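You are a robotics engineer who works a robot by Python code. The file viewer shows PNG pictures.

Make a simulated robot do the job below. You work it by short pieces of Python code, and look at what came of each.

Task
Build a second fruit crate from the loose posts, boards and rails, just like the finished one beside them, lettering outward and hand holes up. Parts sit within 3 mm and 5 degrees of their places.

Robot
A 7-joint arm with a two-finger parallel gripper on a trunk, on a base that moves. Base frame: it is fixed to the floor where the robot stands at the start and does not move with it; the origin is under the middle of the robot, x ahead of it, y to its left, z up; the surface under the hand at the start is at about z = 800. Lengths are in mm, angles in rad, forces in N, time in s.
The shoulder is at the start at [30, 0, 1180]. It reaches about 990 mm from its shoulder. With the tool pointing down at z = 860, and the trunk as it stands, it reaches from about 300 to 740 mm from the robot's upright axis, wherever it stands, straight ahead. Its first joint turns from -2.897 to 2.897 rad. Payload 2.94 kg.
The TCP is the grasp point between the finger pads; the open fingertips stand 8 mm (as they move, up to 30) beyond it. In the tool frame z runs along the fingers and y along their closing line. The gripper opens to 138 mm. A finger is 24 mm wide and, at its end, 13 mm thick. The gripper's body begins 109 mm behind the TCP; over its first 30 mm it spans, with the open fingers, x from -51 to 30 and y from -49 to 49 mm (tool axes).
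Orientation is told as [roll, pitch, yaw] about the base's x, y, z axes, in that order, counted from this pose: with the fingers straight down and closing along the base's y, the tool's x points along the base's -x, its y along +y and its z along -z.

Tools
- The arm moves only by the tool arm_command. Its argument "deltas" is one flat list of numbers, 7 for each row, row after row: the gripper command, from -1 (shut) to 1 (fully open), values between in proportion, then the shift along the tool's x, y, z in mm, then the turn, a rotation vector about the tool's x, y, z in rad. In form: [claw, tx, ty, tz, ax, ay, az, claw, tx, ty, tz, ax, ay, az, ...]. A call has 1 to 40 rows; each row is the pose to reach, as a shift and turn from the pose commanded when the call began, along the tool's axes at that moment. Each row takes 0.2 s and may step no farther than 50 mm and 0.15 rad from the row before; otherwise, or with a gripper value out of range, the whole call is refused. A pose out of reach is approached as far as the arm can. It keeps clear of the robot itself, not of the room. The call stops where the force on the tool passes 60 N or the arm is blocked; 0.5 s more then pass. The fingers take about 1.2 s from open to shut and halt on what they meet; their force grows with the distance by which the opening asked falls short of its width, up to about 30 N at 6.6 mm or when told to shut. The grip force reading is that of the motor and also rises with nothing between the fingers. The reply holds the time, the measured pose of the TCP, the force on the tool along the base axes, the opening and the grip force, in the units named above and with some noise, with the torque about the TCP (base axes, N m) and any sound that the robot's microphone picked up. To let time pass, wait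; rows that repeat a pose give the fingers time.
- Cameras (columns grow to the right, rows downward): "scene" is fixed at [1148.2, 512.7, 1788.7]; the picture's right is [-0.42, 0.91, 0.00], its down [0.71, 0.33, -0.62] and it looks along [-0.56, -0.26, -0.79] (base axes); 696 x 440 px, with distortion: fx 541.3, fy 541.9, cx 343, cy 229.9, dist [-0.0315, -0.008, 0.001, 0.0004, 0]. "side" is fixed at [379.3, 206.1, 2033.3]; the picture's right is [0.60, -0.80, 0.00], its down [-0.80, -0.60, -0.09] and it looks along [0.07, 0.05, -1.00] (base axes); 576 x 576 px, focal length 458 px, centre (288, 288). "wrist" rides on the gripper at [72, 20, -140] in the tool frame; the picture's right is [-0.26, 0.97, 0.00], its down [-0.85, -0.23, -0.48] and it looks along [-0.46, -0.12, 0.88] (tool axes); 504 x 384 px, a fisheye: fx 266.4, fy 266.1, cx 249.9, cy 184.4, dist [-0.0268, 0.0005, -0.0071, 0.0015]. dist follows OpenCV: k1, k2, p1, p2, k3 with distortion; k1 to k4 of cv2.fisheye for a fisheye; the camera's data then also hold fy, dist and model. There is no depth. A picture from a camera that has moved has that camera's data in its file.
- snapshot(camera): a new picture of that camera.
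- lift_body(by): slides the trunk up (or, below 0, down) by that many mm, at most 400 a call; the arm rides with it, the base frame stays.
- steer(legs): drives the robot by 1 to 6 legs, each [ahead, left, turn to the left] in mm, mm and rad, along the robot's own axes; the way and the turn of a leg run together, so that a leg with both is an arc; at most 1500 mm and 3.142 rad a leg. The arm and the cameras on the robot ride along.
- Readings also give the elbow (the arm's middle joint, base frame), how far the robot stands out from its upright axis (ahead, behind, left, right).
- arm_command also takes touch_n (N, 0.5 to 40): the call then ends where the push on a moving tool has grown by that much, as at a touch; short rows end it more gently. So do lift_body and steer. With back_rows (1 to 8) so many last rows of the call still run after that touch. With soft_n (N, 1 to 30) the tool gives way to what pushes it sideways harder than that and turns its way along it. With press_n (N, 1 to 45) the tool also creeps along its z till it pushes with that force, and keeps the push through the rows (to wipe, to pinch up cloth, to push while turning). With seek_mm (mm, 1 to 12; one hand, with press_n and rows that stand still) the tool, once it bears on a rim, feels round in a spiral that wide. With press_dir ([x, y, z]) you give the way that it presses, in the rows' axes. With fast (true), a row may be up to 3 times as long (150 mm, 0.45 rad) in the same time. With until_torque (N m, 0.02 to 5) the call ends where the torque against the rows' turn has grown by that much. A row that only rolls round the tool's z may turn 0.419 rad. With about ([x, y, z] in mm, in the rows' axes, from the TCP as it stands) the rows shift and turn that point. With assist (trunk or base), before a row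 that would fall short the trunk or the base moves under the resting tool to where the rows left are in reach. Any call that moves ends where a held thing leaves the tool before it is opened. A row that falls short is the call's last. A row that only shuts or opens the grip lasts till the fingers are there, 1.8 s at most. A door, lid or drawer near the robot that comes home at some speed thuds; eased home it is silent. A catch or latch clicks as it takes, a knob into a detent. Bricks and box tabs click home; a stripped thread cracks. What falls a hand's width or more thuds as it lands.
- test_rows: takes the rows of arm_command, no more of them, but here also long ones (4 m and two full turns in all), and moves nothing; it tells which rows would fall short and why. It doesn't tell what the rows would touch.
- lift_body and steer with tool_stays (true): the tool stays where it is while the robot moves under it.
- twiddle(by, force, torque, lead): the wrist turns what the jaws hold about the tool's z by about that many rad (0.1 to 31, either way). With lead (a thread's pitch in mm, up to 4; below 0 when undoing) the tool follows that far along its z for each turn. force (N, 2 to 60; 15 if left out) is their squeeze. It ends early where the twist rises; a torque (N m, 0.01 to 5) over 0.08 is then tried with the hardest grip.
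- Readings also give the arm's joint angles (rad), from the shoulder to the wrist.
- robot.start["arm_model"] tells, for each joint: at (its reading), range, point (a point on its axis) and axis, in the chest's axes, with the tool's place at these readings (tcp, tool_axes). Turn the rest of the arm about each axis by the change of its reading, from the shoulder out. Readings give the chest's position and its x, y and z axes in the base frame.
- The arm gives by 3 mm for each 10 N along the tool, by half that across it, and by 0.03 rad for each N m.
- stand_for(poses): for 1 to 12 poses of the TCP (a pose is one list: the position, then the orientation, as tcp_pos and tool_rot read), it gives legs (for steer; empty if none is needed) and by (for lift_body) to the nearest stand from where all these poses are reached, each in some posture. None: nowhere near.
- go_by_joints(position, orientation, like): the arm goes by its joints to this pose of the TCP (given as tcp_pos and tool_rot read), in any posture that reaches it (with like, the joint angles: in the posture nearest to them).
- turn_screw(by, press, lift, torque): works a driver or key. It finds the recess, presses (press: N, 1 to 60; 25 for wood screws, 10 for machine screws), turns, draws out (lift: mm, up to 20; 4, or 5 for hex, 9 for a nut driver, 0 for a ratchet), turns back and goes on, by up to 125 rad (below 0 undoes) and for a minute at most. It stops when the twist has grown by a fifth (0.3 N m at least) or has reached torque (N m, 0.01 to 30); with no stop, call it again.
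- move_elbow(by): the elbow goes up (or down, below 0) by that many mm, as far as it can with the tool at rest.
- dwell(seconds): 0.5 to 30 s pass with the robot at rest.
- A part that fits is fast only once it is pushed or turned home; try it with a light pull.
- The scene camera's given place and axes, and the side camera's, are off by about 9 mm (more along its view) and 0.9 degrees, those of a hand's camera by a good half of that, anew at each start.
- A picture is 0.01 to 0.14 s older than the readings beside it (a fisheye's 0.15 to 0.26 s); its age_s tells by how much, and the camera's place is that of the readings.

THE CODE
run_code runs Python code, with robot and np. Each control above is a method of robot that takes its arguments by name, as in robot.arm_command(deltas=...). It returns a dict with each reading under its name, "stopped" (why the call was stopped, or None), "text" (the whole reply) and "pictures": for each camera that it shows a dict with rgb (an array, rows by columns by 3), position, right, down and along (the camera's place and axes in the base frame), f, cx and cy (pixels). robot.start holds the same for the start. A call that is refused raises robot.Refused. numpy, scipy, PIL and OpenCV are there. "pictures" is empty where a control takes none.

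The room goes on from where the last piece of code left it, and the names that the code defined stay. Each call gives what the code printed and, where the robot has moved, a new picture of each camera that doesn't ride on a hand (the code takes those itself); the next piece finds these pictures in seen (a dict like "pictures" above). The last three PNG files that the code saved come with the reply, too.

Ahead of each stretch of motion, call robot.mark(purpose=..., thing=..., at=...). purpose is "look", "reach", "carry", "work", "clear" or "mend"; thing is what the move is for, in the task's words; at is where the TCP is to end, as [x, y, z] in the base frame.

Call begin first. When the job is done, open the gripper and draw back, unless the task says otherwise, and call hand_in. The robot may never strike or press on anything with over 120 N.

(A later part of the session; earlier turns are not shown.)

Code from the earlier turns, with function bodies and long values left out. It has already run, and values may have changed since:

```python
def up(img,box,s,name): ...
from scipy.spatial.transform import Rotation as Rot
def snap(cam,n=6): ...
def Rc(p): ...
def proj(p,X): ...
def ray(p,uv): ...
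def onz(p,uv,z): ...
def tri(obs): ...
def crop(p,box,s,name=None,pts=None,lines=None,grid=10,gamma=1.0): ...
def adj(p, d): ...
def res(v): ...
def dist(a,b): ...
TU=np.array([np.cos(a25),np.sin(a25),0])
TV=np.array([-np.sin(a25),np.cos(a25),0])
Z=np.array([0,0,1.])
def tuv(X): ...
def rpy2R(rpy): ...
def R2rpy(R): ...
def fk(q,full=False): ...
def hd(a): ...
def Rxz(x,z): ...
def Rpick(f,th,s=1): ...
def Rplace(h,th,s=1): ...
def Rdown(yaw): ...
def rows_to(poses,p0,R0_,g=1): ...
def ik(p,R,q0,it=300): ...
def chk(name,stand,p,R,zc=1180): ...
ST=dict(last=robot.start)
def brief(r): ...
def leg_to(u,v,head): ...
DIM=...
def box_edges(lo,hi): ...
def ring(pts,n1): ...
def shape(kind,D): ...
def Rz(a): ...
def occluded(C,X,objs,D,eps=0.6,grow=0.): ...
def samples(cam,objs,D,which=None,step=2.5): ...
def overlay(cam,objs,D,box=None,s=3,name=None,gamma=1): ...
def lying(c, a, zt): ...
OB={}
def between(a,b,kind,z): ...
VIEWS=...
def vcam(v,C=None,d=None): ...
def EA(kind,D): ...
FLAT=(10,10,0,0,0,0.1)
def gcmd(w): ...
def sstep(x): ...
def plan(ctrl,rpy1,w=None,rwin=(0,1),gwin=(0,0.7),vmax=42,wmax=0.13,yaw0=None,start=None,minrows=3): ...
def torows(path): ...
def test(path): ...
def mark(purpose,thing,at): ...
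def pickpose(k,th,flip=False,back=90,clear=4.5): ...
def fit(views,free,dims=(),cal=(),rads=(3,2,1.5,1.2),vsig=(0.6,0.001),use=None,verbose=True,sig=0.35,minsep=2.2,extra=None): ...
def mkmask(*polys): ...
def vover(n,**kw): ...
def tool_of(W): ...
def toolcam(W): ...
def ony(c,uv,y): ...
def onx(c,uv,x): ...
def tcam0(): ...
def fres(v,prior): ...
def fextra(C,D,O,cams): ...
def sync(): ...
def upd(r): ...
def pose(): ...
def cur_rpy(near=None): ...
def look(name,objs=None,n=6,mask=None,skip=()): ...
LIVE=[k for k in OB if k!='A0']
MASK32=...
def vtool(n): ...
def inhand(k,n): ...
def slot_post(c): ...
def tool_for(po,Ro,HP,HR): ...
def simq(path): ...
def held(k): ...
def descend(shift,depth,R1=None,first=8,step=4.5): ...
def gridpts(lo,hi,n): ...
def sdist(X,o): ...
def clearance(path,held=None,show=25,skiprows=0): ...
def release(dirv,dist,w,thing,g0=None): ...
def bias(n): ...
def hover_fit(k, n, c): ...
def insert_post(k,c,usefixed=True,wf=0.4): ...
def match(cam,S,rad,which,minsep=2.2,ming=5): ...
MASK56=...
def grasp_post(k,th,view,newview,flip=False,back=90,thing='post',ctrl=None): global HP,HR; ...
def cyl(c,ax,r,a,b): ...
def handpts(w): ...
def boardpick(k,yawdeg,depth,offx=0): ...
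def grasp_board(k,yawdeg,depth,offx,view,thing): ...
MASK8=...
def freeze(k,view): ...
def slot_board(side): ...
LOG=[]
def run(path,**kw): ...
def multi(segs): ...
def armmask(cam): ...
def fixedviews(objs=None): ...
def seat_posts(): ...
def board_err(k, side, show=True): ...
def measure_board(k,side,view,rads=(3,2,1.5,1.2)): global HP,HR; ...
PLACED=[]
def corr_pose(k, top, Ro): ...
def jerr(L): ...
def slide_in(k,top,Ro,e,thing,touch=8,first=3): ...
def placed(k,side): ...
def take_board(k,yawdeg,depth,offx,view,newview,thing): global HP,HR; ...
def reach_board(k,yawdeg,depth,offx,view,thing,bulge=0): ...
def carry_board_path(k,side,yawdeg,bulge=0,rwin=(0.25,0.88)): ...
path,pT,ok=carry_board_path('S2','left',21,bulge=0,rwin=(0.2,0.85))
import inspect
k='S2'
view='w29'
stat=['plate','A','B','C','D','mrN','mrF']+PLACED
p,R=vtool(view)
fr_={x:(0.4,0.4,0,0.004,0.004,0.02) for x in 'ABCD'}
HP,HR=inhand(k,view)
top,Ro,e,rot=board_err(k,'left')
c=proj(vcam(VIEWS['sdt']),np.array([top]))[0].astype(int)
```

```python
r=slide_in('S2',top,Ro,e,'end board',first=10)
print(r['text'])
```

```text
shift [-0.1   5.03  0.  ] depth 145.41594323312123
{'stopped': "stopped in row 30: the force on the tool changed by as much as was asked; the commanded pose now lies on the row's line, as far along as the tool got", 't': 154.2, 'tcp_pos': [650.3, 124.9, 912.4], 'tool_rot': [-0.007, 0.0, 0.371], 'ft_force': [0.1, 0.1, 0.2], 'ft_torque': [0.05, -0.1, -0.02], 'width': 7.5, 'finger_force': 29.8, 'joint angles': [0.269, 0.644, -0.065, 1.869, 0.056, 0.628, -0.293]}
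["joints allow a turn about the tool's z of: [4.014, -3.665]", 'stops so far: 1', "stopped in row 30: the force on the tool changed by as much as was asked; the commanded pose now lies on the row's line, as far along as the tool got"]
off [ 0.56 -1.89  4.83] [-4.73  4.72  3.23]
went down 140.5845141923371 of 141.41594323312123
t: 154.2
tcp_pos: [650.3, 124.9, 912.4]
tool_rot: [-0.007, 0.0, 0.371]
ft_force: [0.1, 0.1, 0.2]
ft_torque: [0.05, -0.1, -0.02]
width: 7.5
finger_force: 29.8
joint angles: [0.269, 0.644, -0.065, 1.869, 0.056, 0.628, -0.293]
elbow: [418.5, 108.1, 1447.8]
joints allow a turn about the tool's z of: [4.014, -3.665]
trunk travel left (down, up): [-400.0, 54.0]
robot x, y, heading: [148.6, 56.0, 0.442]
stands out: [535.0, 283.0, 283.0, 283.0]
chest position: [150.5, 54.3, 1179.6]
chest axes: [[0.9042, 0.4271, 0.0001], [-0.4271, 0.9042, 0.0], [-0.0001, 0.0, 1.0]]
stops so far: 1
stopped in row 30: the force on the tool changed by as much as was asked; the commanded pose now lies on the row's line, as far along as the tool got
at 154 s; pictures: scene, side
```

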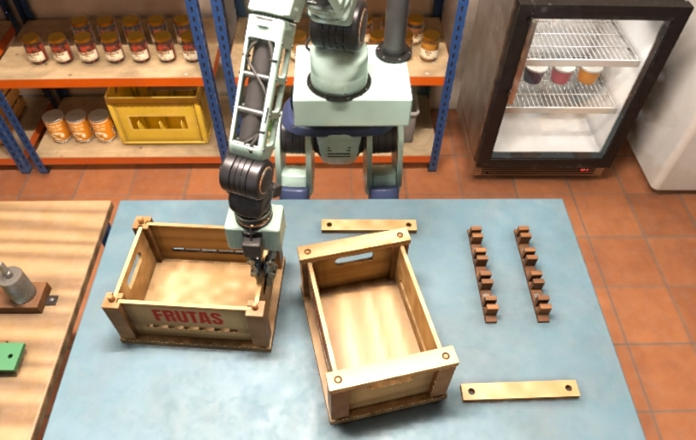

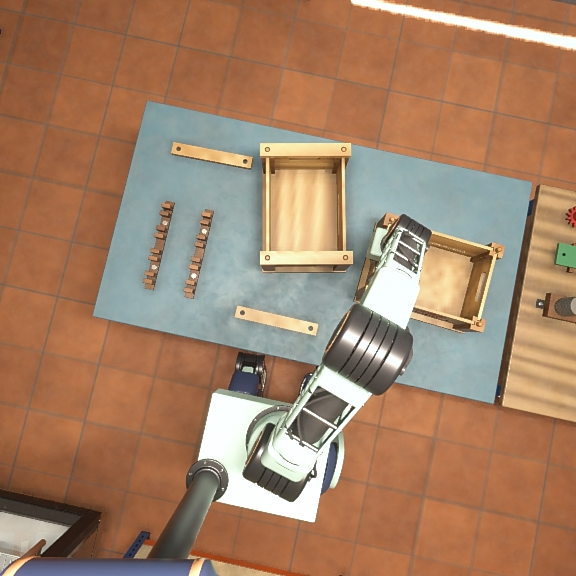

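```python
placed('S2','left')
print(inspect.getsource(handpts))
for w in (8,32,44,56,62):
    H_=handpts(w); print(w,{k:(X[:,2].max().round(1),X[:,1].max().round(1),rr) for k,(X,rr) in H_.items()})
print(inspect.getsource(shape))
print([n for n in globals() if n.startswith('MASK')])
print(tuv(OB['r1']['p']),tuv(OB['r2']['p']),tuv(OB['mrN']['p']),tuv(OB['S1']['p']),tuv(OB['S2']['p']))
for L in LOG[-14:]: print(np.round(L['pt'],1),np.round(L['p1']-L['pt'],1),np.round(L['q1'],2),L['kw'])
```

```text
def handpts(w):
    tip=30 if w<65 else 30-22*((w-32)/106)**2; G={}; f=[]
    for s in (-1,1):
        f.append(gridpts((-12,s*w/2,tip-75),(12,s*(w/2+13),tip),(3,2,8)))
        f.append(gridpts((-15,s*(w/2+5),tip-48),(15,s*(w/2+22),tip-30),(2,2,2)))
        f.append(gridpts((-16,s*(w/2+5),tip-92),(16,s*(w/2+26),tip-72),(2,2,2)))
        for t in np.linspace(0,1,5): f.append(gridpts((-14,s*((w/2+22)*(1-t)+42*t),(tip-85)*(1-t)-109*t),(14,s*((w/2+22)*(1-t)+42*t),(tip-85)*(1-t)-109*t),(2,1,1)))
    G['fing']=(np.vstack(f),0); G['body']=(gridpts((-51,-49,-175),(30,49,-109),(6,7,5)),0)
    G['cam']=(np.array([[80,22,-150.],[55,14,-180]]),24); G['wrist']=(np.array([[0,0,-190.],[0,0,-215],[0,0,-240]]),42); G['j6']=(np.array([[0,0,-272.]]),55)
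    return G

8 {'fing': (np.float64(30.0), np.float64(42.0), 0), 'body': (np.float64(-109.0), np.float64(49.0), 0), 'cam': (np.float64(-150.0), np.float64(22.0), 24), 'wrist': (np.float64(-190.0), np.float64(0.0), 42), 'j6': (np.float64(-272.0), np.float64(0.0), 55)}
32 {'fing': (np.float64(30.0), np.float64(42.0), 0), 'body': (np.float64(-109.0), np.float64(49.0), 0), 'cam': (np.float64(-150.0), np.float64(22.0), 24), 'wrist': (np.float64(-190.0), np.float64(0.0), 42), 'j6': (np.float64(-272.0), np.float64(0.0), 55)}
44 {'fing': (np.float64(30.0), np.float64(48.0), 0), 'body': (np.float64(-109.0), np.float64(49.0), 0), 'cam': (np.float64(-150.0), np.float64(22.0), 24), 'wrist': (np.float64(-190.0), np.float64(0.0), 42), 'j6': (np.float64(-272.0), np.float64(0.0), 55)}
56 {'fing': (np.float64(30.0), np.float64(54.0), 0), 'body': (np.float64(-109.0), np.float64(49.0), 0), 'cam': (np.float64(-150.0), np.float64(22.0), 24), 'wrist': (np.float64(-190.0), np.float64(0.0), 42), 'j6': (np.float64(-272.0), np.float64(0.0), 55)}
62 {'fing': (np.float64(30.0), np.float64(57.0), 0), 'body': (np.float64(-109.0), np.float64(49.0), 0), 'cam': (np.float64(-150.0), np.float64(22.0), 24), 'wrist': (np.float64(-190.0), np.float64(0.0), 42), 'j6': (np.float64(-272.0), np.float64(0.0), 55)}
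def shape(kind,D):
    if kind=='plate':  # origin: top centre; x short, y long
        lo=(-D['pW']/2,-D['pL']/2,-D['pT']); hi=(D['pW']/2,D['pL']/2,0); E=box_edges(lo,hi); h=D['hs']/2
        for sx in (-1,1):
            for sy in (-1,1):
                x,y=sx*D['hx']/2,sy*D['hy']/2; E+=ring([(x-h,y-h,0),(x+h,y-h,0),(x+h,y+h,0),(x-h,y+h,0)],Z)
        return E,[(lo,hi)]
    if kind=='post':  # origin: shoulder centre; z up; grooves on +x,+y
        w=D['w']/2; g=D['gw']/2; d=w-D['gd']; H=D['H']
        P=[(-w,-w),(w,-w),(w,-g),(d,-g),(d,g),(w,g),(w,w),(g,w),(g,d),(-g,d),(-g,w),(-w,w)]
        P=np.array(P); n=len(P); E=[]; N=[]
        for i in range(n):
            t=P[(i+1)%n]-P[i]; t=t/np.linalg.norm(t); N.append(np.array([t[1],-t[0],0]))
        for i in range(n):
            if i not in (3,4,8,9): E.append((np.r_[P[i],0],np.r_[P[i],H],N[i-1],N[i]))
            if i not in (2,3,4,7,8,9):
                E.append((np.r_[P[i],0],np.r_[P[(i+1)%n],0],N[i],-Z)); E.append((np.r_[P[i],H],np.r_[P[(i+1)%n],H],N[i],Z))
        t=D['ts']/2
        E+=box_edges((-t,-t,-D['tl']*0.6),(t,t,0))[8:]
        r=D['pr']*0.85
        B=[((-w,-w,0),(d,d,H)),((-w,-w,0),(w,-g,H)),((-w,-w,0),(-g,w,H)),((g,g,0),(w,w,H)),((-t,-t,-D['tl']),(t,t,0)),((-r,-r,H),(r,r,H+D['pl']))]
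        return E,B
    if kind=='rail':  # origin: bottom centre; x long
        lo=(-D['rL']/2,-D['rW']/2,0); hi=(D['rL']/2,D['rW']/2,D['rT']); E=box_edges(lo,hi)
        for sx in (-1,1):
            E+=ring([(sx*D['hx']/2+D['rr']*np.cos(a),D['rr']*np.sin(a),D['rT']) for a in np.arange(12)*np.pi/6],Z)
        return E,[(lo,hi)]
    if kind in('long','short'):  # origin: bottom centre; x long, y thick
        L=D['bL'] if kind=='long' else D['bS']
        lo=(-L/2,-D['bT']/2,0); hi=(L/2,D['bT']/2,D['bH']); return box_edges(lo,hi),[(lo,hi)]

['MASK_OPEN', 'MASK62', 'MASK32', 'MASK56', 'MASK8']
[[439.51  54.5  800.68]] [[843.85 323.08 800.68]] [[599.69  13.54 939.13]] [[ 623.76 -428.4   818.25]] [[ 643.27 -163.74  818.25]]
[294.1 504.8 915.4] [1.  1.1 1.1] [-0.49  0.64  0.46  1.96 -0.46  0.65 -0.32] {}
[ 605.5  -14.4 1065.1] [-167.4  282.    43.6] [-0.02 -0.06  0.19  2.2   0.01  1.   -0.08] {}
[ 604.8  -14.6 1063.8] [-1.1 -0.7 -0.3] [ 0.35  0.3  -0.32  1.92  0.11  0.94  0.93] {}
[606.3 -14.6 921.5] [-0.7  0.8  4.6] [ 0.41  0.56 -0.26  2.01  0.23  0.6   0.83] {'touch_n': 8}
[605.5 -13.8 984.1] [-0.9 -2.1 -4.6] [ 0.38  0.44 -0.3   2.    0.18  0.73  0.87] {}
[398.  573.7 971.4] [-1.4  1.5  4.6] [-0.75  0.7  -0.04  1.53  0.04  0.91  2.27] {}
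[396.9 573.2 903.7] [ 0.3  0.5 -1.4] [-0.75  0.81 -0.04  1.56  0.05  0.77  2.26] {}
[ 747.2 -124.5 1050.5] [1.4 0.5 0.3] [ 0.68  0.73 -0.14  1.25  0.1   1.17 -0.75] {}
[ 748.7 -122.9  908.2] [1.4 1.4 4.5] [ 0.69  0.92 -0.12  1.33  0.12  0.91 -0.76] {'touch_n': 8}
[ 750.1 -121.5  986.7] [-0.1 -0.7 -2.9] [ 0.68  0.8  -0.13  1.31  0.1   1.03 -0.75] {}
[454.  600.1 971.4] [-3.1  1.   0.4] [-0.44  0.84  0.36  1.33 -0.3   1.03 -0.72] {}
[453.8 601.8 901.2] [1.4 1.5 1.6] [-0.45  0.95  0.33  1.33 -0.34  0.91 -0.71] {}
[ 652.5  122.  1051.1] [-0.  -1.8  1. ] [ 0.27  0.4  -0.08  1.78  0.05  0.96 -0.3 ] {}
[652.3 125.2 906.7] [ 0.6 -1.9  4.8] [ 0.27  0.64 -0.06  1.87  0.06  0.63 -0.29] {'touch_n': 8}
at 154 s; pictures: none, as the robot has not moved
```

```python
p0,Ra=pose(); e0=cur_rpy(0.36); zt=DIM['zt']
o=OB['r1']; yr=np.arctan2(o['R'][1,0],o['R'][0,0]); print(np.degrees(yr))
g_save=ST['g']
for yaw in (yr,yr-np.pi):
    ST['g']=34
    up=p0+Z*74
    hov=np.r_[o['p'][:2],zt+33+45]
    pa=[(p0,Ra,34)]+plan([up],e0,vmax=32)
    pb=plan([up+Z*45,np.r_[hov[:2],1010],hov],[0,0,yaw],w=56,start=(up,e0),rwin=(0.1,0.9),gwin=(0.2,0.7))
    gp=np.r_[o['p'][:2],zt+33]
    pc=plan([gp],[0,0,yaw],start=(hov,np.array([0,0,yaw])))
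    print('---',np.degrees(yaw)); test(pa+pb+pc); clearance(pa+pb+pc,show=30,skiprows=len(pa)); print(simq(pa+pb+pc).round(2)[::2])
ST['g']=g_save
```

```text
114.3281437729928
--- 114.3281437729928
26 rows: would fall short: row 20, 21, 22, 23, 24 (row 20: joint 4 at its end (1 is at the shoulder); short by 12.0 mm and 0.035 rad; another posture of the arm reaches the last pose; with assist the robot looks for a place from which the rows are in reach)
('fing', 'mrN') [(7, 27), (8, 24), (9, 25), (10, 28), (11, 26), (12, 29)]
('fing', 'r1') [(22, 25), (23, 8), (24, 1), (25, 1)]
('fing', 'table') [(23, 21), (24, 8), (25, 3)]
q end [-0.28  0.6  -0.02  2.56 -0.38 -0.02 -0.9 ] q min [-0.28  0.17 -0.08  1.84 -0.38 -0.02 -1.1 ] q max [ 0.27  0.65  0.29  2.59  0.05  0.81 -0.28]
[[ 0.27  0.65 -0.07  1.86  0.05  0.63 -0.29]
 [ 0.26  0.59 -0.07  1.86  0.05  0.69 -0.29]
 [ 0.26  0.52 -0.08  1.84  0.04  0.78 -0.28]
 [ 0.25  0.47 -0.08  1.87  0.04  0.81 -0.28]
 [ 0.25  0.37 -0.02  1.98  0.    0.78 -0.44]
 [ 0.24  0.3   0.04  2.11 -0.03  0.73 -0.61]
 [ 0.24  0.23  0.11  2.23 -0.04  0.68 -0.77]
 [ 0.21  0.19  0.17  2.34 -0.06  0.62 -0.93]
 [ 0.18  0.17  0.24  2.45 -0.08  0.53 -1.05]
 [ 0.11  0.22  0.29  2.54 -0.16  0.4  -1.1 ]
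 [-0.11  0.39  0.16  2.59 -0.35  0.18 -0.95]
 [-0.18  0.46  0.09  2.58 -0.38  0.1  -0.92]
 [-0.27  0.58 -0.    2.56 -0.38 -0.01 -0.91]]
--- -65.6718562270072
26 rows: would fall short: row 20, 21, 22, 23, 24 (row 20: joint 4 at its end (1 is at the shoulder); short by 13.0 mm and 0.035 rad; another posture of the arm reaches the last pose; with assist the robot looks for a place from which the rows are in reach)
('fing', 'mrN') [(7, 27), (8, 24), (9, 24), (10, 24), (11, 22), (12, 22), (13, 26)]
('fing', 'r1') [(22, 25), (23, 8), (24, 1), (25, 1)]
('fing', 'table') [(23, 21), (24, 8), (25, 3)]
q end [-0.25  0.6   0.01  2.56  0.27 -0.02  1.58] q min [-0.4   0.17 -0.21  1.84  0.04 -0.02 -0.29] q max [0.27 0.65 0.01 2.59 0.27 0.81 1.64]
[[ 0.27  0.65 -0.07  1.86  0.05  0.63 -0.29]
 [ 0.26  0.59 -0.07  1.86  0.05  0.69 -0.29]
 [ 0.26  0.52 -0.08  1.84  0.04  0.78 -0.28]
 [ 0.24  0.47 -0.08  1.86  0.04  0.81 -0.26]
 [ 0.16  0.38 -0.12  1.98  0.06  0.79 -0.02]
 [ 0.06  0.3  -0.16  2.1   0.06  0.74  0.27]
 [-0.04  0.24 -0.19  2.23  0.06  0.69  0.57]
 [-0.14  0.19 -0.21  2.34  0.06  0.62  0.89]
 [-0.25  0.17 -0.21  2.45  0.07  0.53  1.23]
 [-0.37  0.22 -0.2   2.54  0.12  0.39  1.54]
 [-0.36  0.39 -0.11  2.59  0.25  0.17  1.61]
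 [-0.32  0.46 -0.06  2.58  0.26  0.1   1.59]
 [-0.26  0.58  0.    2.56  0.27 -0.01  1.58]]
at 154 s; pictures: scene, side
```

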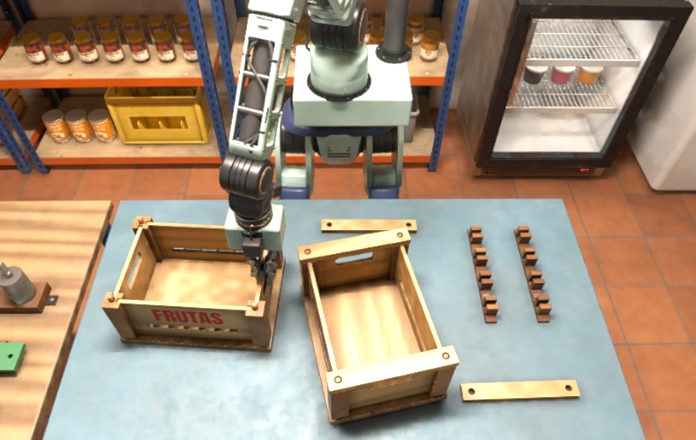

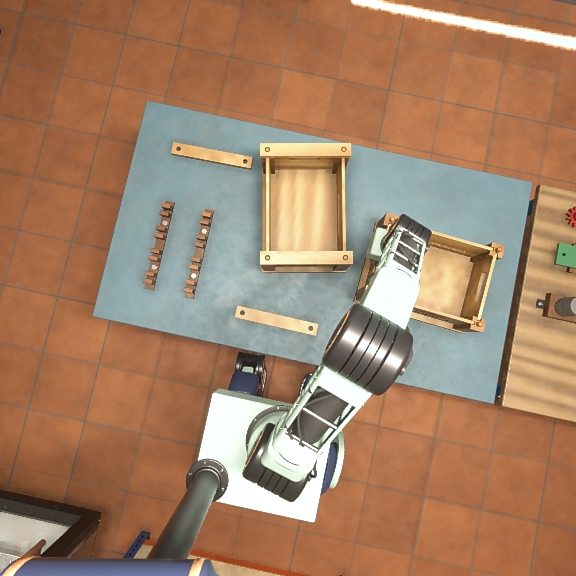

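```python
r=release(Z,100,34,'end board')
p0,Ra=pose(); leg=leg_to(90,-20,25); print(leg)
mark('reach','rail',p0+TU*(90-158.3)+TV*(-20+11.9))
r=upd(robot.steer(legs=[leg])); brief(r); print(tuv(np.r_[r['robot x, y, heading'][:2],0]))
```

```text
{'stopped': None, 't': 156.6, 'tcp_pos': [652.1, 124.0, 1012.5], 'tool_rot': [-0.008, -0.005, 0.369], 'ft_force': [0.1, -0.1, 1.1], 'ft_torque': [0.02, 0.02, 0.0], 'width': 33.5, 'finger_force': 0.0, 'joint angles': [0.258, 0.459, -0.079, 1.829, 0.038, 0.85, -0.279]}
["joints allow a turn about the tool's z of: [4.014, -3.665]", 'stops so far: 1']
off [ 0.14 -0.33  0.88] [ 4.04 -4.64  0.1 ]
[-68.36631204546332, -7.758465005988339, -0.005667687001417621]
{'stopped': None, 't': 158.0, 'tcp_pos': [593.2, 83.5, 1009.8], 'tool_rot': [-0.009, -0.003, 0.365], 'ft_force': [0.3, -0.5, -0.1], 'ft_torque': [0.02, 0.01, 0.0], 'width': 33.5, 'finger_force': 0.0, 'joint angles': [0.258, 0.459, -0.077, 1.827, 0.038, 0.85, -0.279]}
['stops so far: 1']
[[ 88.98 -22.85   0.  ]]
at 158 s; pictures: scene, side
```

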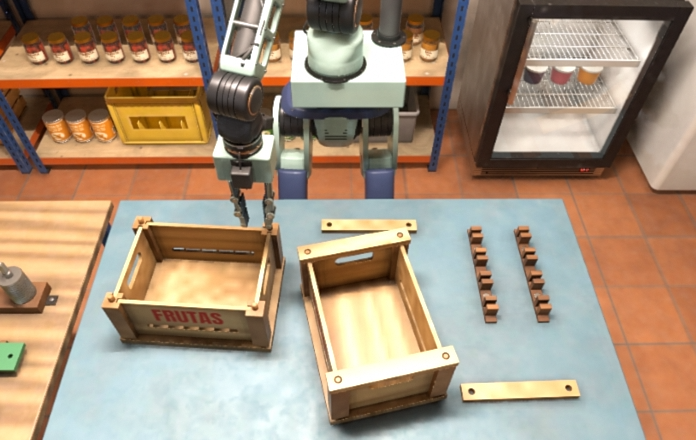

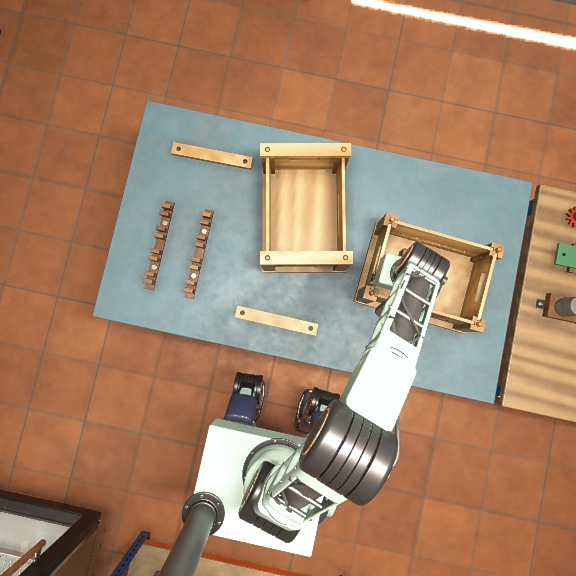

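```python
fixedviews(); old={k:OB[k]['p'].copy() for k in ('plate','r1','r2')}
fit(['sct','sdt'],{'plate':FLAT,'r1':FLAT,'r2':FLAT},use=['plate','r1','r2'],rads=(2,1.5,1.2)); seat_posts()
print({k:OB[k]['p']-old[k] for k in old})
p0,Ra=pose(); e0=cur_rpy(0.36)
o=OB['r1']; yr=np.arctan2(o['R'][1,0],o['R'][0,0])
hov=np.r_[o['p'][:2],zt+33+45]; gp=np.r_[o['p'][:2],zt+33]
c1=TU*450+TV*(-90)+Z*1012
pb=plan([c1,np.r_[hov[:2],985],hov],[0,0,yr],w=56,rwin=(0.0,0.9),gwin=(0.1,0.7))
pc=plan([gp],[0,0,yr],start=(hov,np.array([0,0,yr])))
test(pb); clearance(pb,show=35); print(simq(pb+pc).round(2)[::2])
po,Ro=slot_board('right'); tgt=po+Z*(DIM['H']+33+26); yt=np.arctan2(Ro[1,0],Ro[0,0])
pd=plan([gp+Z*150,TU*480+TV*(-200)+Z*1075,tgt+Z*50,tgt],[0,0,yt],start=(gp,np.array([0,0,yr])),rwin=(0.2,0.95))
print(simq(pb+pc+pd).round(2)[len(pb+pc)::2]); print(len(pb+pc+pd))
test(pb+pc[1::2]+pd[1::2])
```

```text
sct plate 108 0.23|r1 115 0.17|r2 169 0.21 
sdt plate 2 0.46|r1 98 0.10|r2 63 0.13 
plate [699.08  -0.56 818.25] yaw 20.76 z-axis [0.0, 0.0, 1.0] +- [0.28 0.52 2.77]
r1 [375.34 235.29 800.68] yaw 114.24 z-axis [0.0, 0.0, 1.0] +- [0.14 0.15 1.78]
r2 [628.04 649.87 800.68] yaw 116.16 z-axis [0.0, 0.0, 1.0] +- [0.13 0.14 1.52]
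{'plate': array([-0.17,  0.3 ,  0.  ]), 'r1': array([0.04, 0.15, 0.  ]), 'r2': array([-0.21,  0.43,  0.  ])}
16 rows: every row is in reach
('fing', 'C') [(0, 31), (1, 30), (2, 30)]
q end [-0.06  0.51  0.19  2.37 -0.34  0.28 -1.  ] q min [-0.06  0.22 -0.07  1.88 -0.34  0.28 -1.06] q max [ 0.25  0.51  0.28  2.38  0.03  0.83 -0.3 ]
[[ 0.25  0.43 -0.07  1.88  0.03  0.83 -0.3 ]
 [ 0.23  0.31 -0.01  2.08 -0.    0.75 -0.43]
 [ 0.21  0.25  0.05  2.2  -0.03  0.7  -0.58]
 [ 0.19  0.22  0.12  2.27 -0.05  0.65 -0.72]
 [ 0.16  0.22  0.18  2.33 -0.07  0.59 -0.85]
 [ 0.12  0.26  0.24  2.36 -0.12  0.53 -0.96]
 [ 0.07  0.33  0.28  2.38 -0.21  0.45 -1.04]
 [-0.04  0.48  0.22  2.37 -0.33  0.31 -1.01]
 [-0.08  0.54  0.17  2.37 -0.36  0.26 -0.99]
 [-0.14  0.63  0.11  2.35 -0.38  0.17 -0.96]]
[[-0.11  0.59  0.14  2.36 -0.38  0.21 -0.97]
 [ 0.13  0.4   0.3   2.37 -0.29  0.4  -1.15]
 [ 0.35  0.28  0.34  2.32 -0.17  0.57 -1.34]
 [ 0.47  0.26  0.27  2.2  -0.11  0.7  -1.37]
 [ 0.54  0.31  0.19  2.03 -0.08  0.81 -1.31]
 [ 0.58  0.41  0.11  1.84 -0.06  0.9  -1.19]
 [ 0.6   0.53  0.05  1.62 -0.03  0.99 -1.05]
 [ 0.62  0.68 -0.02  1.37  0.01  1.08 -0.89]
 [ 0.63  0.86 -0.07  1.11  0.06  1.18 -0.7 ]
 [ 0.64  0.93 -0.08  1.02  0.07  1.19 -0.64]]
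39
27 rows: every row is in reach
at 158 s; pictures: scene, side
```

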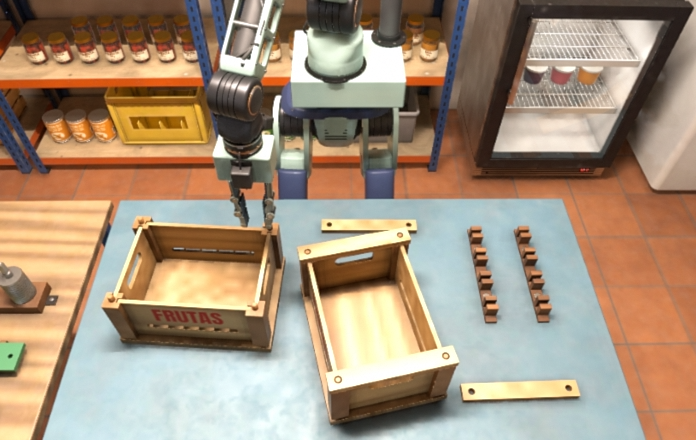

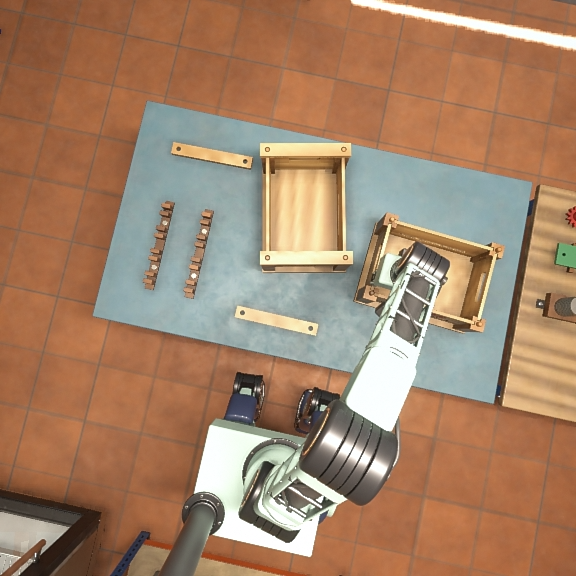

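```python
mark('reach','rail',gp)
r=run(pb+[pb[-1]]*2)
look('w30',mask=MASK56); fixedviews()
fit(['w30'],{},use=['r1','mrN','mrF','plate','L1','C'],vsig=(3,0.006),rads=(8,5,3,2))
fit(['sct','sdt','w30'],{'r1':FLAT},use=['r1','mrN','mrF','plate','L1','C'],vsig=(3,0.004),rads=(2,1.5,1.2))
print('bias',bias('w30'),Rot.from_matrix(vtool('w30')[1]@pose()[1].T).as_rotvec()*1e3)
vover('w30',s=2.5,name='a.png',gamma=0.8)
```

```text
{'stopped': None, 't': 161.6, 'tcp_pos': [373.4, 234.3, 876.8], 'tool_rot': [-0.001, 0.001, 1.997], 'ft_force': [0.2, 0.1, -0.3], 'ft_torque': [-0.04, 0.03, 0.02], 'width': 55.8, 'finger_force': 0.1, 'joint angles': [-0.07, 0.511, 0.187, 2.379, -0.353, 0.271, -0.988]}
['mean force: [0.24, -0.14, -0.36]', "joints allow a turn about the tool's z of: [5.411, -2.793]", 'stops so far: 1']
off [-2.86  0.59 -1.89] [ 1.55 -2.39  2.94]
w30 mrN 142 0.12|plate 21 0.06|r1 293 0.17 [ 0.19  0.29 -0.49  4.27 -0.18  3.8 ]
sct C 45 0.11|L1 133 0.23|mrF 170 0.28|mrN 155 0.23|plate 103 0.23|r1 98 0.14 
sdt C 22 0.15|L1 113 0.30|mrF 72 0.06|mrN 73 0.06|plate 2 0.45|r1 33 0.08 
w30 mrN 140 0.13|plate 21 0.07|r1 279 0.17 [ 0.13  0.04 -0.47  3.52 -0.47  3.31]
r1 [375.46 235.25 800.68] yaw 114.23 z-axis [0.0, 0.0, 1.0] +- [0.13 0.14 1.12]
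bias [ 0.06 -0.67  0.16] [-3.62  0.61 -3.18]
at 162 s; pictures: scene, side, a.png
```

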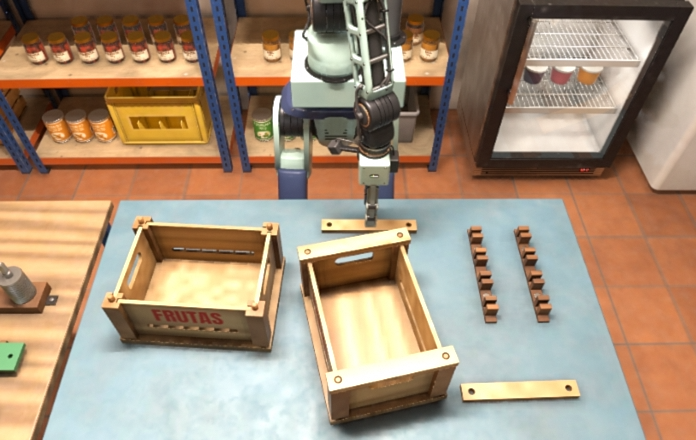

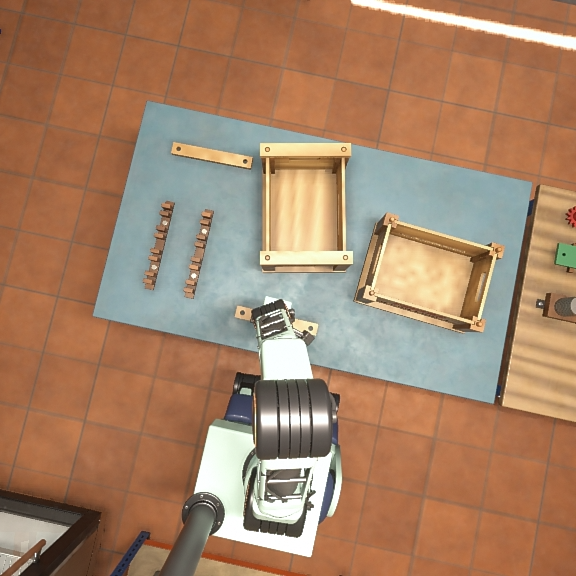

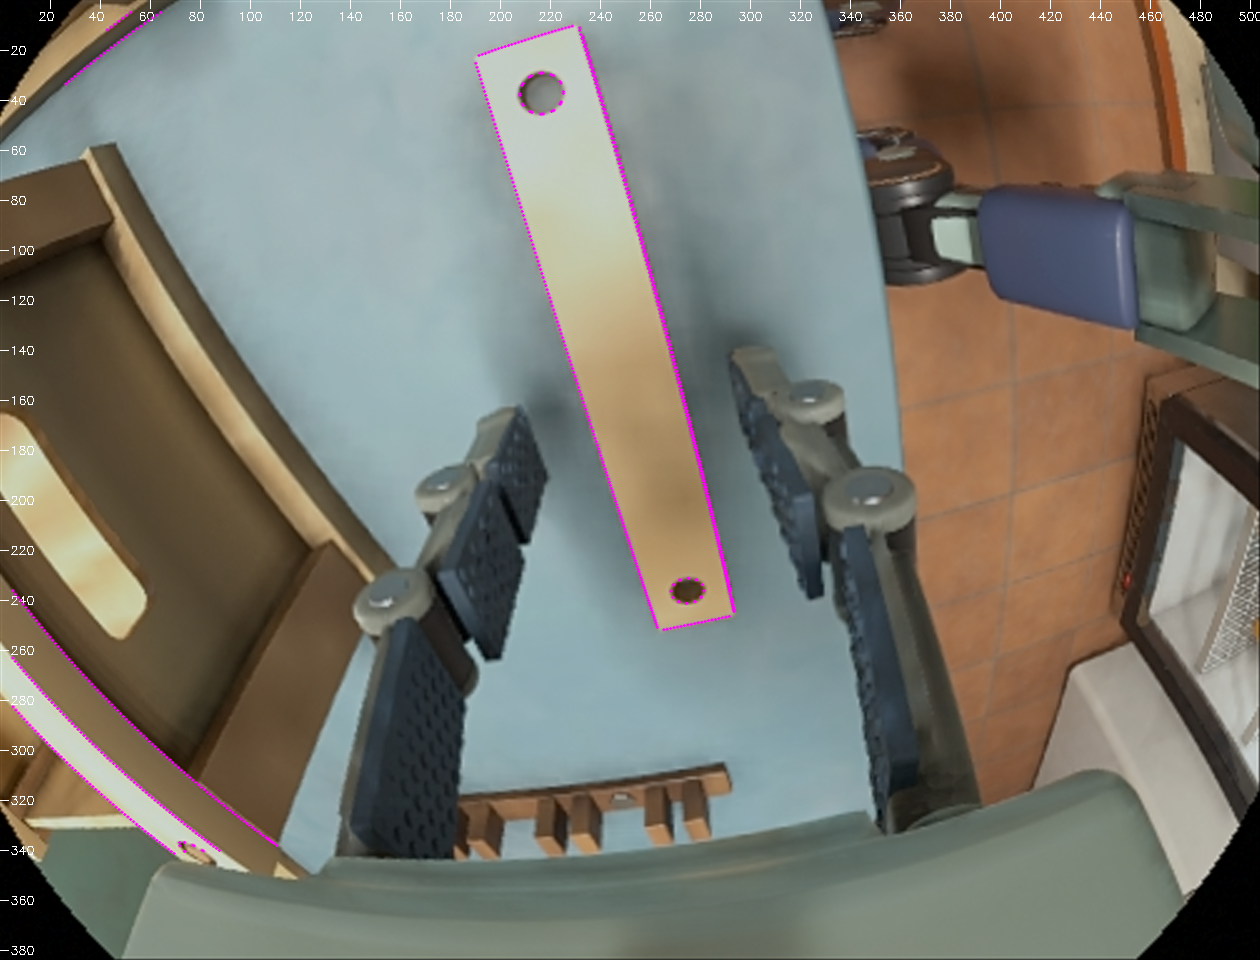

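```python
print([ (np.round(L['pt'][2],1),np.round(L['p1'][2],1)) for L in LOG if L['pt'][2]<860])
o=OB['r1']; yr=np.arctan2(o['R'][1,0],o['R'][0,0])
gp=np.r_[o['p'][:2],zt+33.5]-bias('w30')
pc=plan([np.r_[gp[:2],gp[2]+20],gp],[0,0,yr+0.003],w=48,vmax=22)
pc+=[(pc[-1][0],pc[-1][1],0)]
r=run(pc)
look('w31',mask=MASK32); fixedviews()
fit(['w31'],{},use=['mrN','mrF','plate','L1','C','r1'],vsig=(2,0.004),rads=(5,3,2))
fit(['sct','sdt','w31'],{'r1':FLAT},use=['r1','mrN','mrF','plate','L1','C'],vsig=(2,0.004),rads=(2,1.5,1.2))
HP,HR=inhand('r1','w31'); print(HP,HR.round(4).tolist())
vover('w31',s=2.5,name='a.png',gamma=0.8)
```

```text
[]
{'stopped': None, 't': 163.7, 'tcp_pos': [375.5, 234.4, 834.2], 'tool_rot': [-0.001, -0.001, 1.997], 'ft_force': [0.6, 1.0, -0.4], 'ft_torque': [0.04, -0.02, 0.0], 'width': 32.0, 'finger_force': 29.7, 'joint angles': [-0.141, 0.644, 0.099, 2.353, -0.396, 0.157, -0.951]}
["joints allow a turn about the tool's z of: [5.585, -2.793]", 'stops so far: 1']
off [ 0.54 -0.29  0.18] [ 0.42 -3.04 -0.93]
w31 mrN 8 0.06|r1 403 0.21 [ 0.27 -0.51 -0.77  3.65  0.58  2.14]
sct C 45 0.11|L1 133 0.23|mrF 170 0.29|mrN 152 0.23|plate 106 0.23|r1 96 0.21 
sdt C 22 0.16|L1 113 0.29|mrF 72 0.05|mrN 73 0.06|plate 2 0.43|r1 31 0.08 
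w31 mrN 7 0.05|r1 365 0.20 [ 0.48 -0.75 -0.78  2.76  0.63  1.  ]
r1 [375.22 235.16 800.68] yaw 114.27 z-axis [0.0, 0.0, 1.0] +- [0.16 0.16 1.64]
[-1.19 -0.04 33.62] [[-1.0, -0.0008, 0.0033], [-0.0008, 1.0, -0.0012], [-0.0033, -0.0012, -1.0]]
at 164 s; pictures: scene, side, a.png
```

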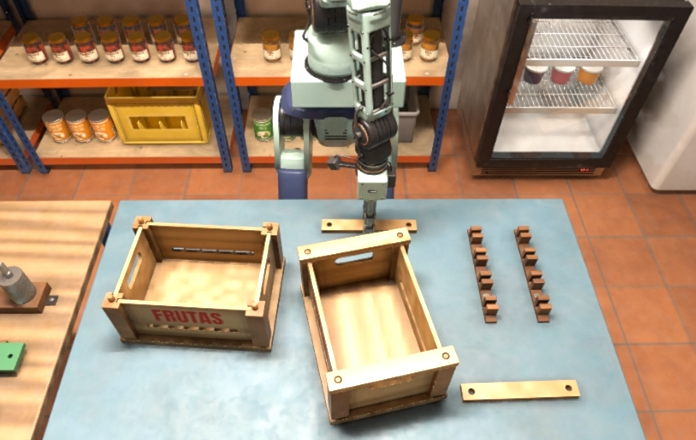

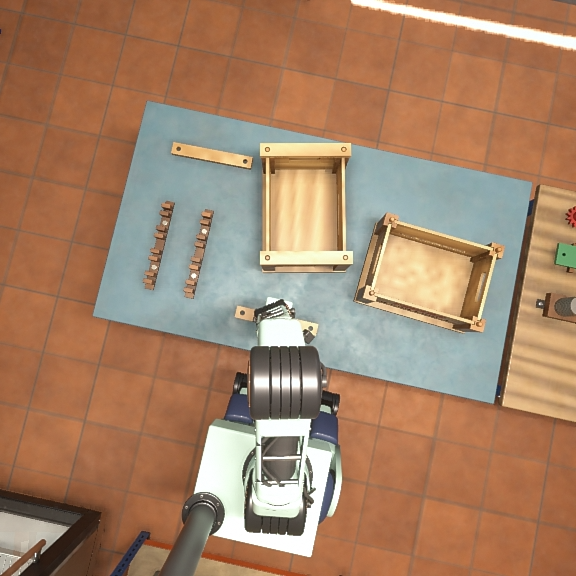

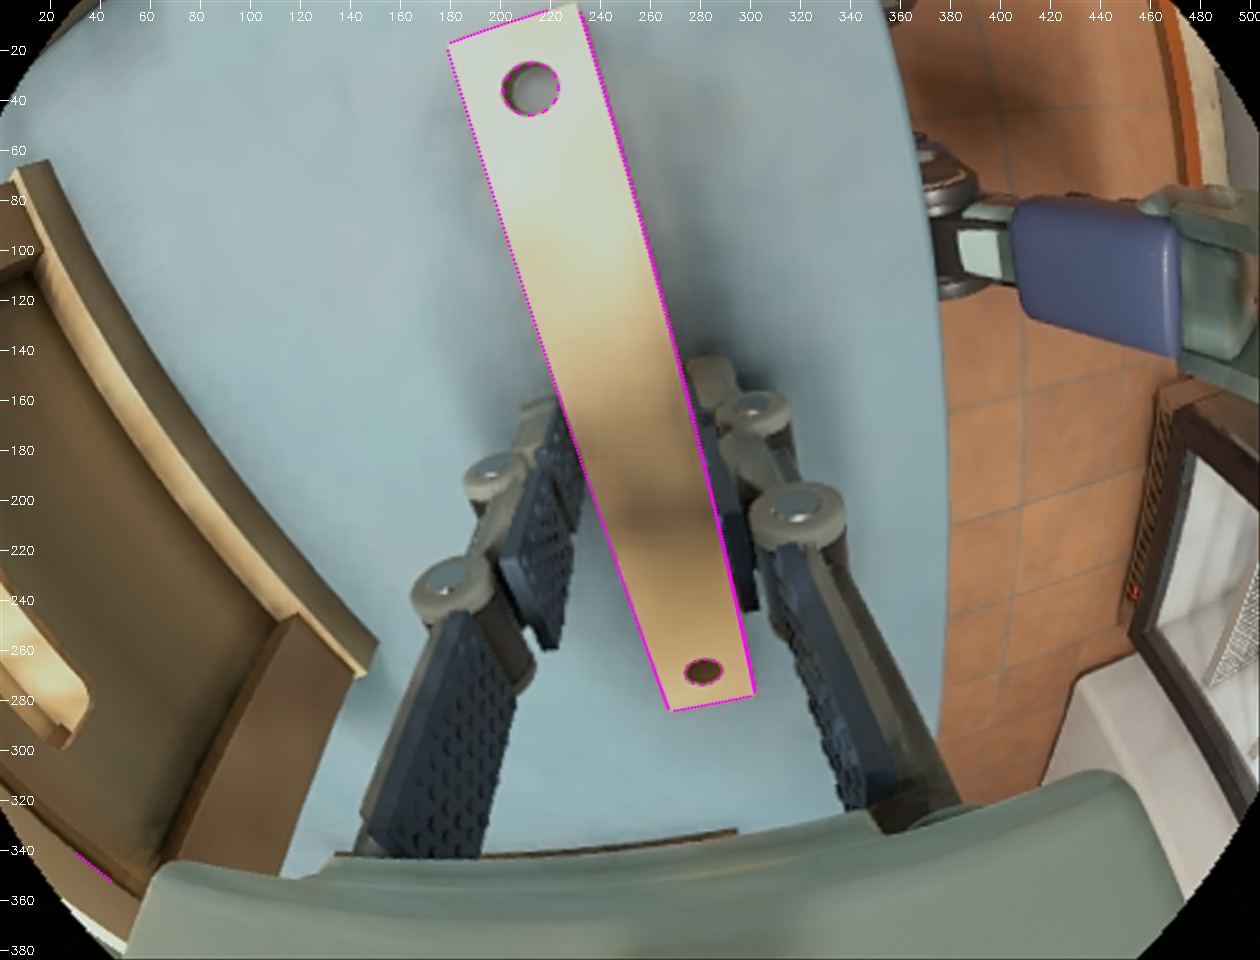

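```python
freeze('r1','w31'); OB['r1'].pop('tab',None)
p0,Ra=pose(); e0=cur_rpy(2.0)
po,Ro=slot_board('right'); tgt,et=tool_for(po+Z*(DIM['H']+25),Ro,HP,HR); print(tgt,et)
pd=plan([p0+Z*170,TU*470+TV*(-130)+Z*1085,tgt+Z*60,tgt],et,rwin=(0.2,0.95),yaw0=2.0)
test(pd); clearance(pd,held='r1',show=40); print(simq(pd).round(2)[::2]); print(np.array([tuv(x[0])[0] for x in pd]).round(0)[::2])
```

```text
[ 745.16 -125.16  996.35] [-0.    0.    0.36]
19 rows: every row is in reach
('fing', 'table') [(0, 21)]
('held', 'table') [(0, 17)]
('held', 'A') [(16, 34), (17, 22), (18, 15)]
('held', 'D') [(16, 34), (17, 22), (18, 15)]
('held', 'L1') [(17, 37), (18, 27)]
('held', 'L2') [(17, 36), (18, 27)]
('held', 'S1') [(17, 38), (18, 30)]
('fing', 'S1') [(18, 33)]
q end [ 0.63  0.93 -0.09  1.02  0.07  1.19 -0.64] q min [-0.11  0.21 -0.09  1.02 -0.38  0.21 -1.33] q max [ 0.63  0.93  0.35  2.37  0.07  1.2  -0.64]
[[-0.11  0.59  0.14  2.36 -0.38  0.21 -0.96]
 [ 0.11  0.39  0.3   2.37 -0.29  0.41 -1.12]
 [ 0.31  0.24  0.35  2.32 -0.15  0.59 -1.31]
 [ 0.43  0.21  0.27  2.21 -0.09  0.73 -1.32]
 [ 0.5   0.27  0.19  2.05 -0.07  0.83 -1.25]
 [ 0.54  0.37  0.11  1.87 -0.05  0.91 -1.14]
 [ 0.57  0.5   0.04  1.66 -0.03  0.99 -1.01]
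 [ 0.6   0.66 -0.02  1.4   0.01  1.08 -0.87]
 [ 0.62  0.85 -0.07  1.11  0.06  1.18 -0.69]
 [ 0.63  0.93 -0.09  1.02  0.07  1.19 -0.64]]
[[ 440.   54.  852.]
 [ 445.   32.  922.]
 [ 459.  -20.  979.]
 [ 480.  -87. 1015.]
 [ 505. -155. 1034.]
 [ 530. -222. 1044.]
 [ 558. -288. 1045.]
 [ 586. -352. 1038.]
 [ 614. -411. 1019.]
 [ 622. -428.  996.]]
at 164 s; pictures: scene, side
```

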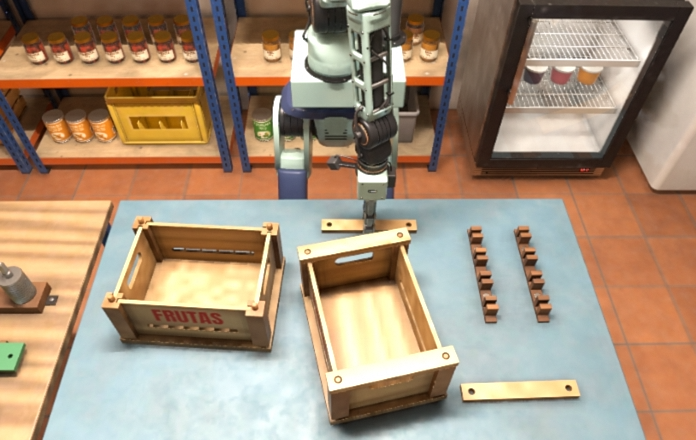

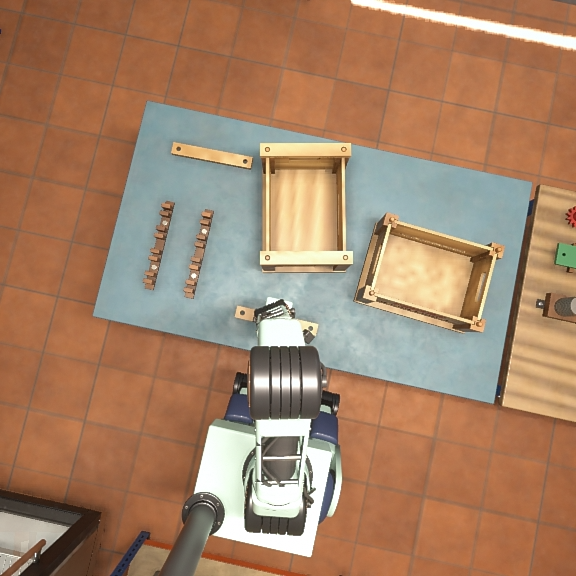

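```python
for n in ('sct','sdt'): VIEWS[n+'_pre']=dict(VIEWS[n]); VIEWS[n+'_pre']['objs']=[x for x in LIVE if x!='r1']
mark('carry','rail',tgt-Z*25)
r=run(pd+[pd[-1]]*2)
look('w32',mask=MASK32); held('r1')
top,Ro,e,rot=measure_board('r1','right','w32')
vover('w32',s=2.5,name='a.png',gamma=0.8)
crop(VIEWS['w32']['img'],(150,0,290,110),8,name='b.png')
c=proj(vcam(VIEWS['sct']),np.array([top]))[0].astype(int); vover('sct',box=(c[0]-70,c[1]-70,c[0]+70,c[1]+70),s=7,name='c.png',gamma=0.8)
```

```text
{'stopped': None, 't': 168.1, 'tcp_pos': [746.0, -128.3, 996.4], 'tool_rot': [0.003, 0.011, 0.36], 'ft_force': [0.4, 0.2, -0.8], 'ft_torque': [0.01, -0.01, 0.0], 'width': 32.0, 'finger_force': 29.9, 'joint angles': [0.641, 0.942, -0.082, 1.002, 0.065, 1.21, -0.637]}
['mean force: [0.14, -0.48, -0.71]', "joints allow a turn about the tool's z of: [4.014, -2.618]", 'stops so far: 1']
off [ 0.18 -3.17  0.08] [-0.59  9.97 -4.27]
plate [-0.05  0.43  0.  ] 20.767206668184592
board bottom - post tops (along, across, up) [-1.83 -3.54 23.92] rot mrad [ 2.62  8.06 -8.49] post gap 185.90333451196923
sct A 50 0.09|B 43 0.14|C 45 0.10|D 50 0.11|L1 135 0.18|L2 141 0.23|S1 32 0.42|S2 73 0.17|mrF 172 0.28|mrN 165 0.27|plate 107 0.23|r1 98 0.24 
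sdt A 33 0.16|B 31 0.09|C 22 0.12|D 14 0.19|L1 110 0.29|L2 117 0.09|S1 34 0.39|S2 77 0.18|mrF 72 0.06|mrN 73 0.06|plate 2 0.44|r1 38 0.23 
w32 A 5 0.92|B 95 0.11|C 69 0.29|D 24 0.17|L1 206 0.25|L2 178 0.15|S2 124 0.26|plate 41 0.11|r1 400 0.25 [ 0.31 -1.32  0.71 -2.12 -2.15  2.93]
A [832.93 -91.01 818.25] yaw 110.56 z-axis [0.0036, 0.0017, 1.0] +- [0.23 0.23 2.45 2.24 8.46]
B [738.65 157.16 818.25] yaw -158.40 z-axis [-0.0032, 0.0005, 1.0] +- [0.19 0.2  2.11 1.84 5.46]
C [565.07  90.63 818.25] yaw -69.51 z-axis [-0.0011, 0.0006, 1.0] +- [0.17 0.2  2.39 2.13 6.81]
D [ 659.39 -157.59  818.25] yaw 19.33 z-axis [-0.0018, 0.0041, 1.0] +- [0.22 0.18 1.78 2.25 5.28]
r1 [ 745.56 -128.21  961.94] yaw 20.36 z-axis [0.0061, 0.0112, 0.9999] +- [0.1  0.14 0.23 5.99 2.79 0.77]
in hand [-1.14 -0.08 33.4 ] [0.   3.14 0.01] [0.0013, 0.0091, -1.0]
board bottom - post tops (along, across, up) [-2.17 -3.72 24.22] rot mrad [-8.38  9.62 -8.21] post gap 186.3749343422658
at 168 s; pictures: scene, side, a.png, b.png, c.png
```

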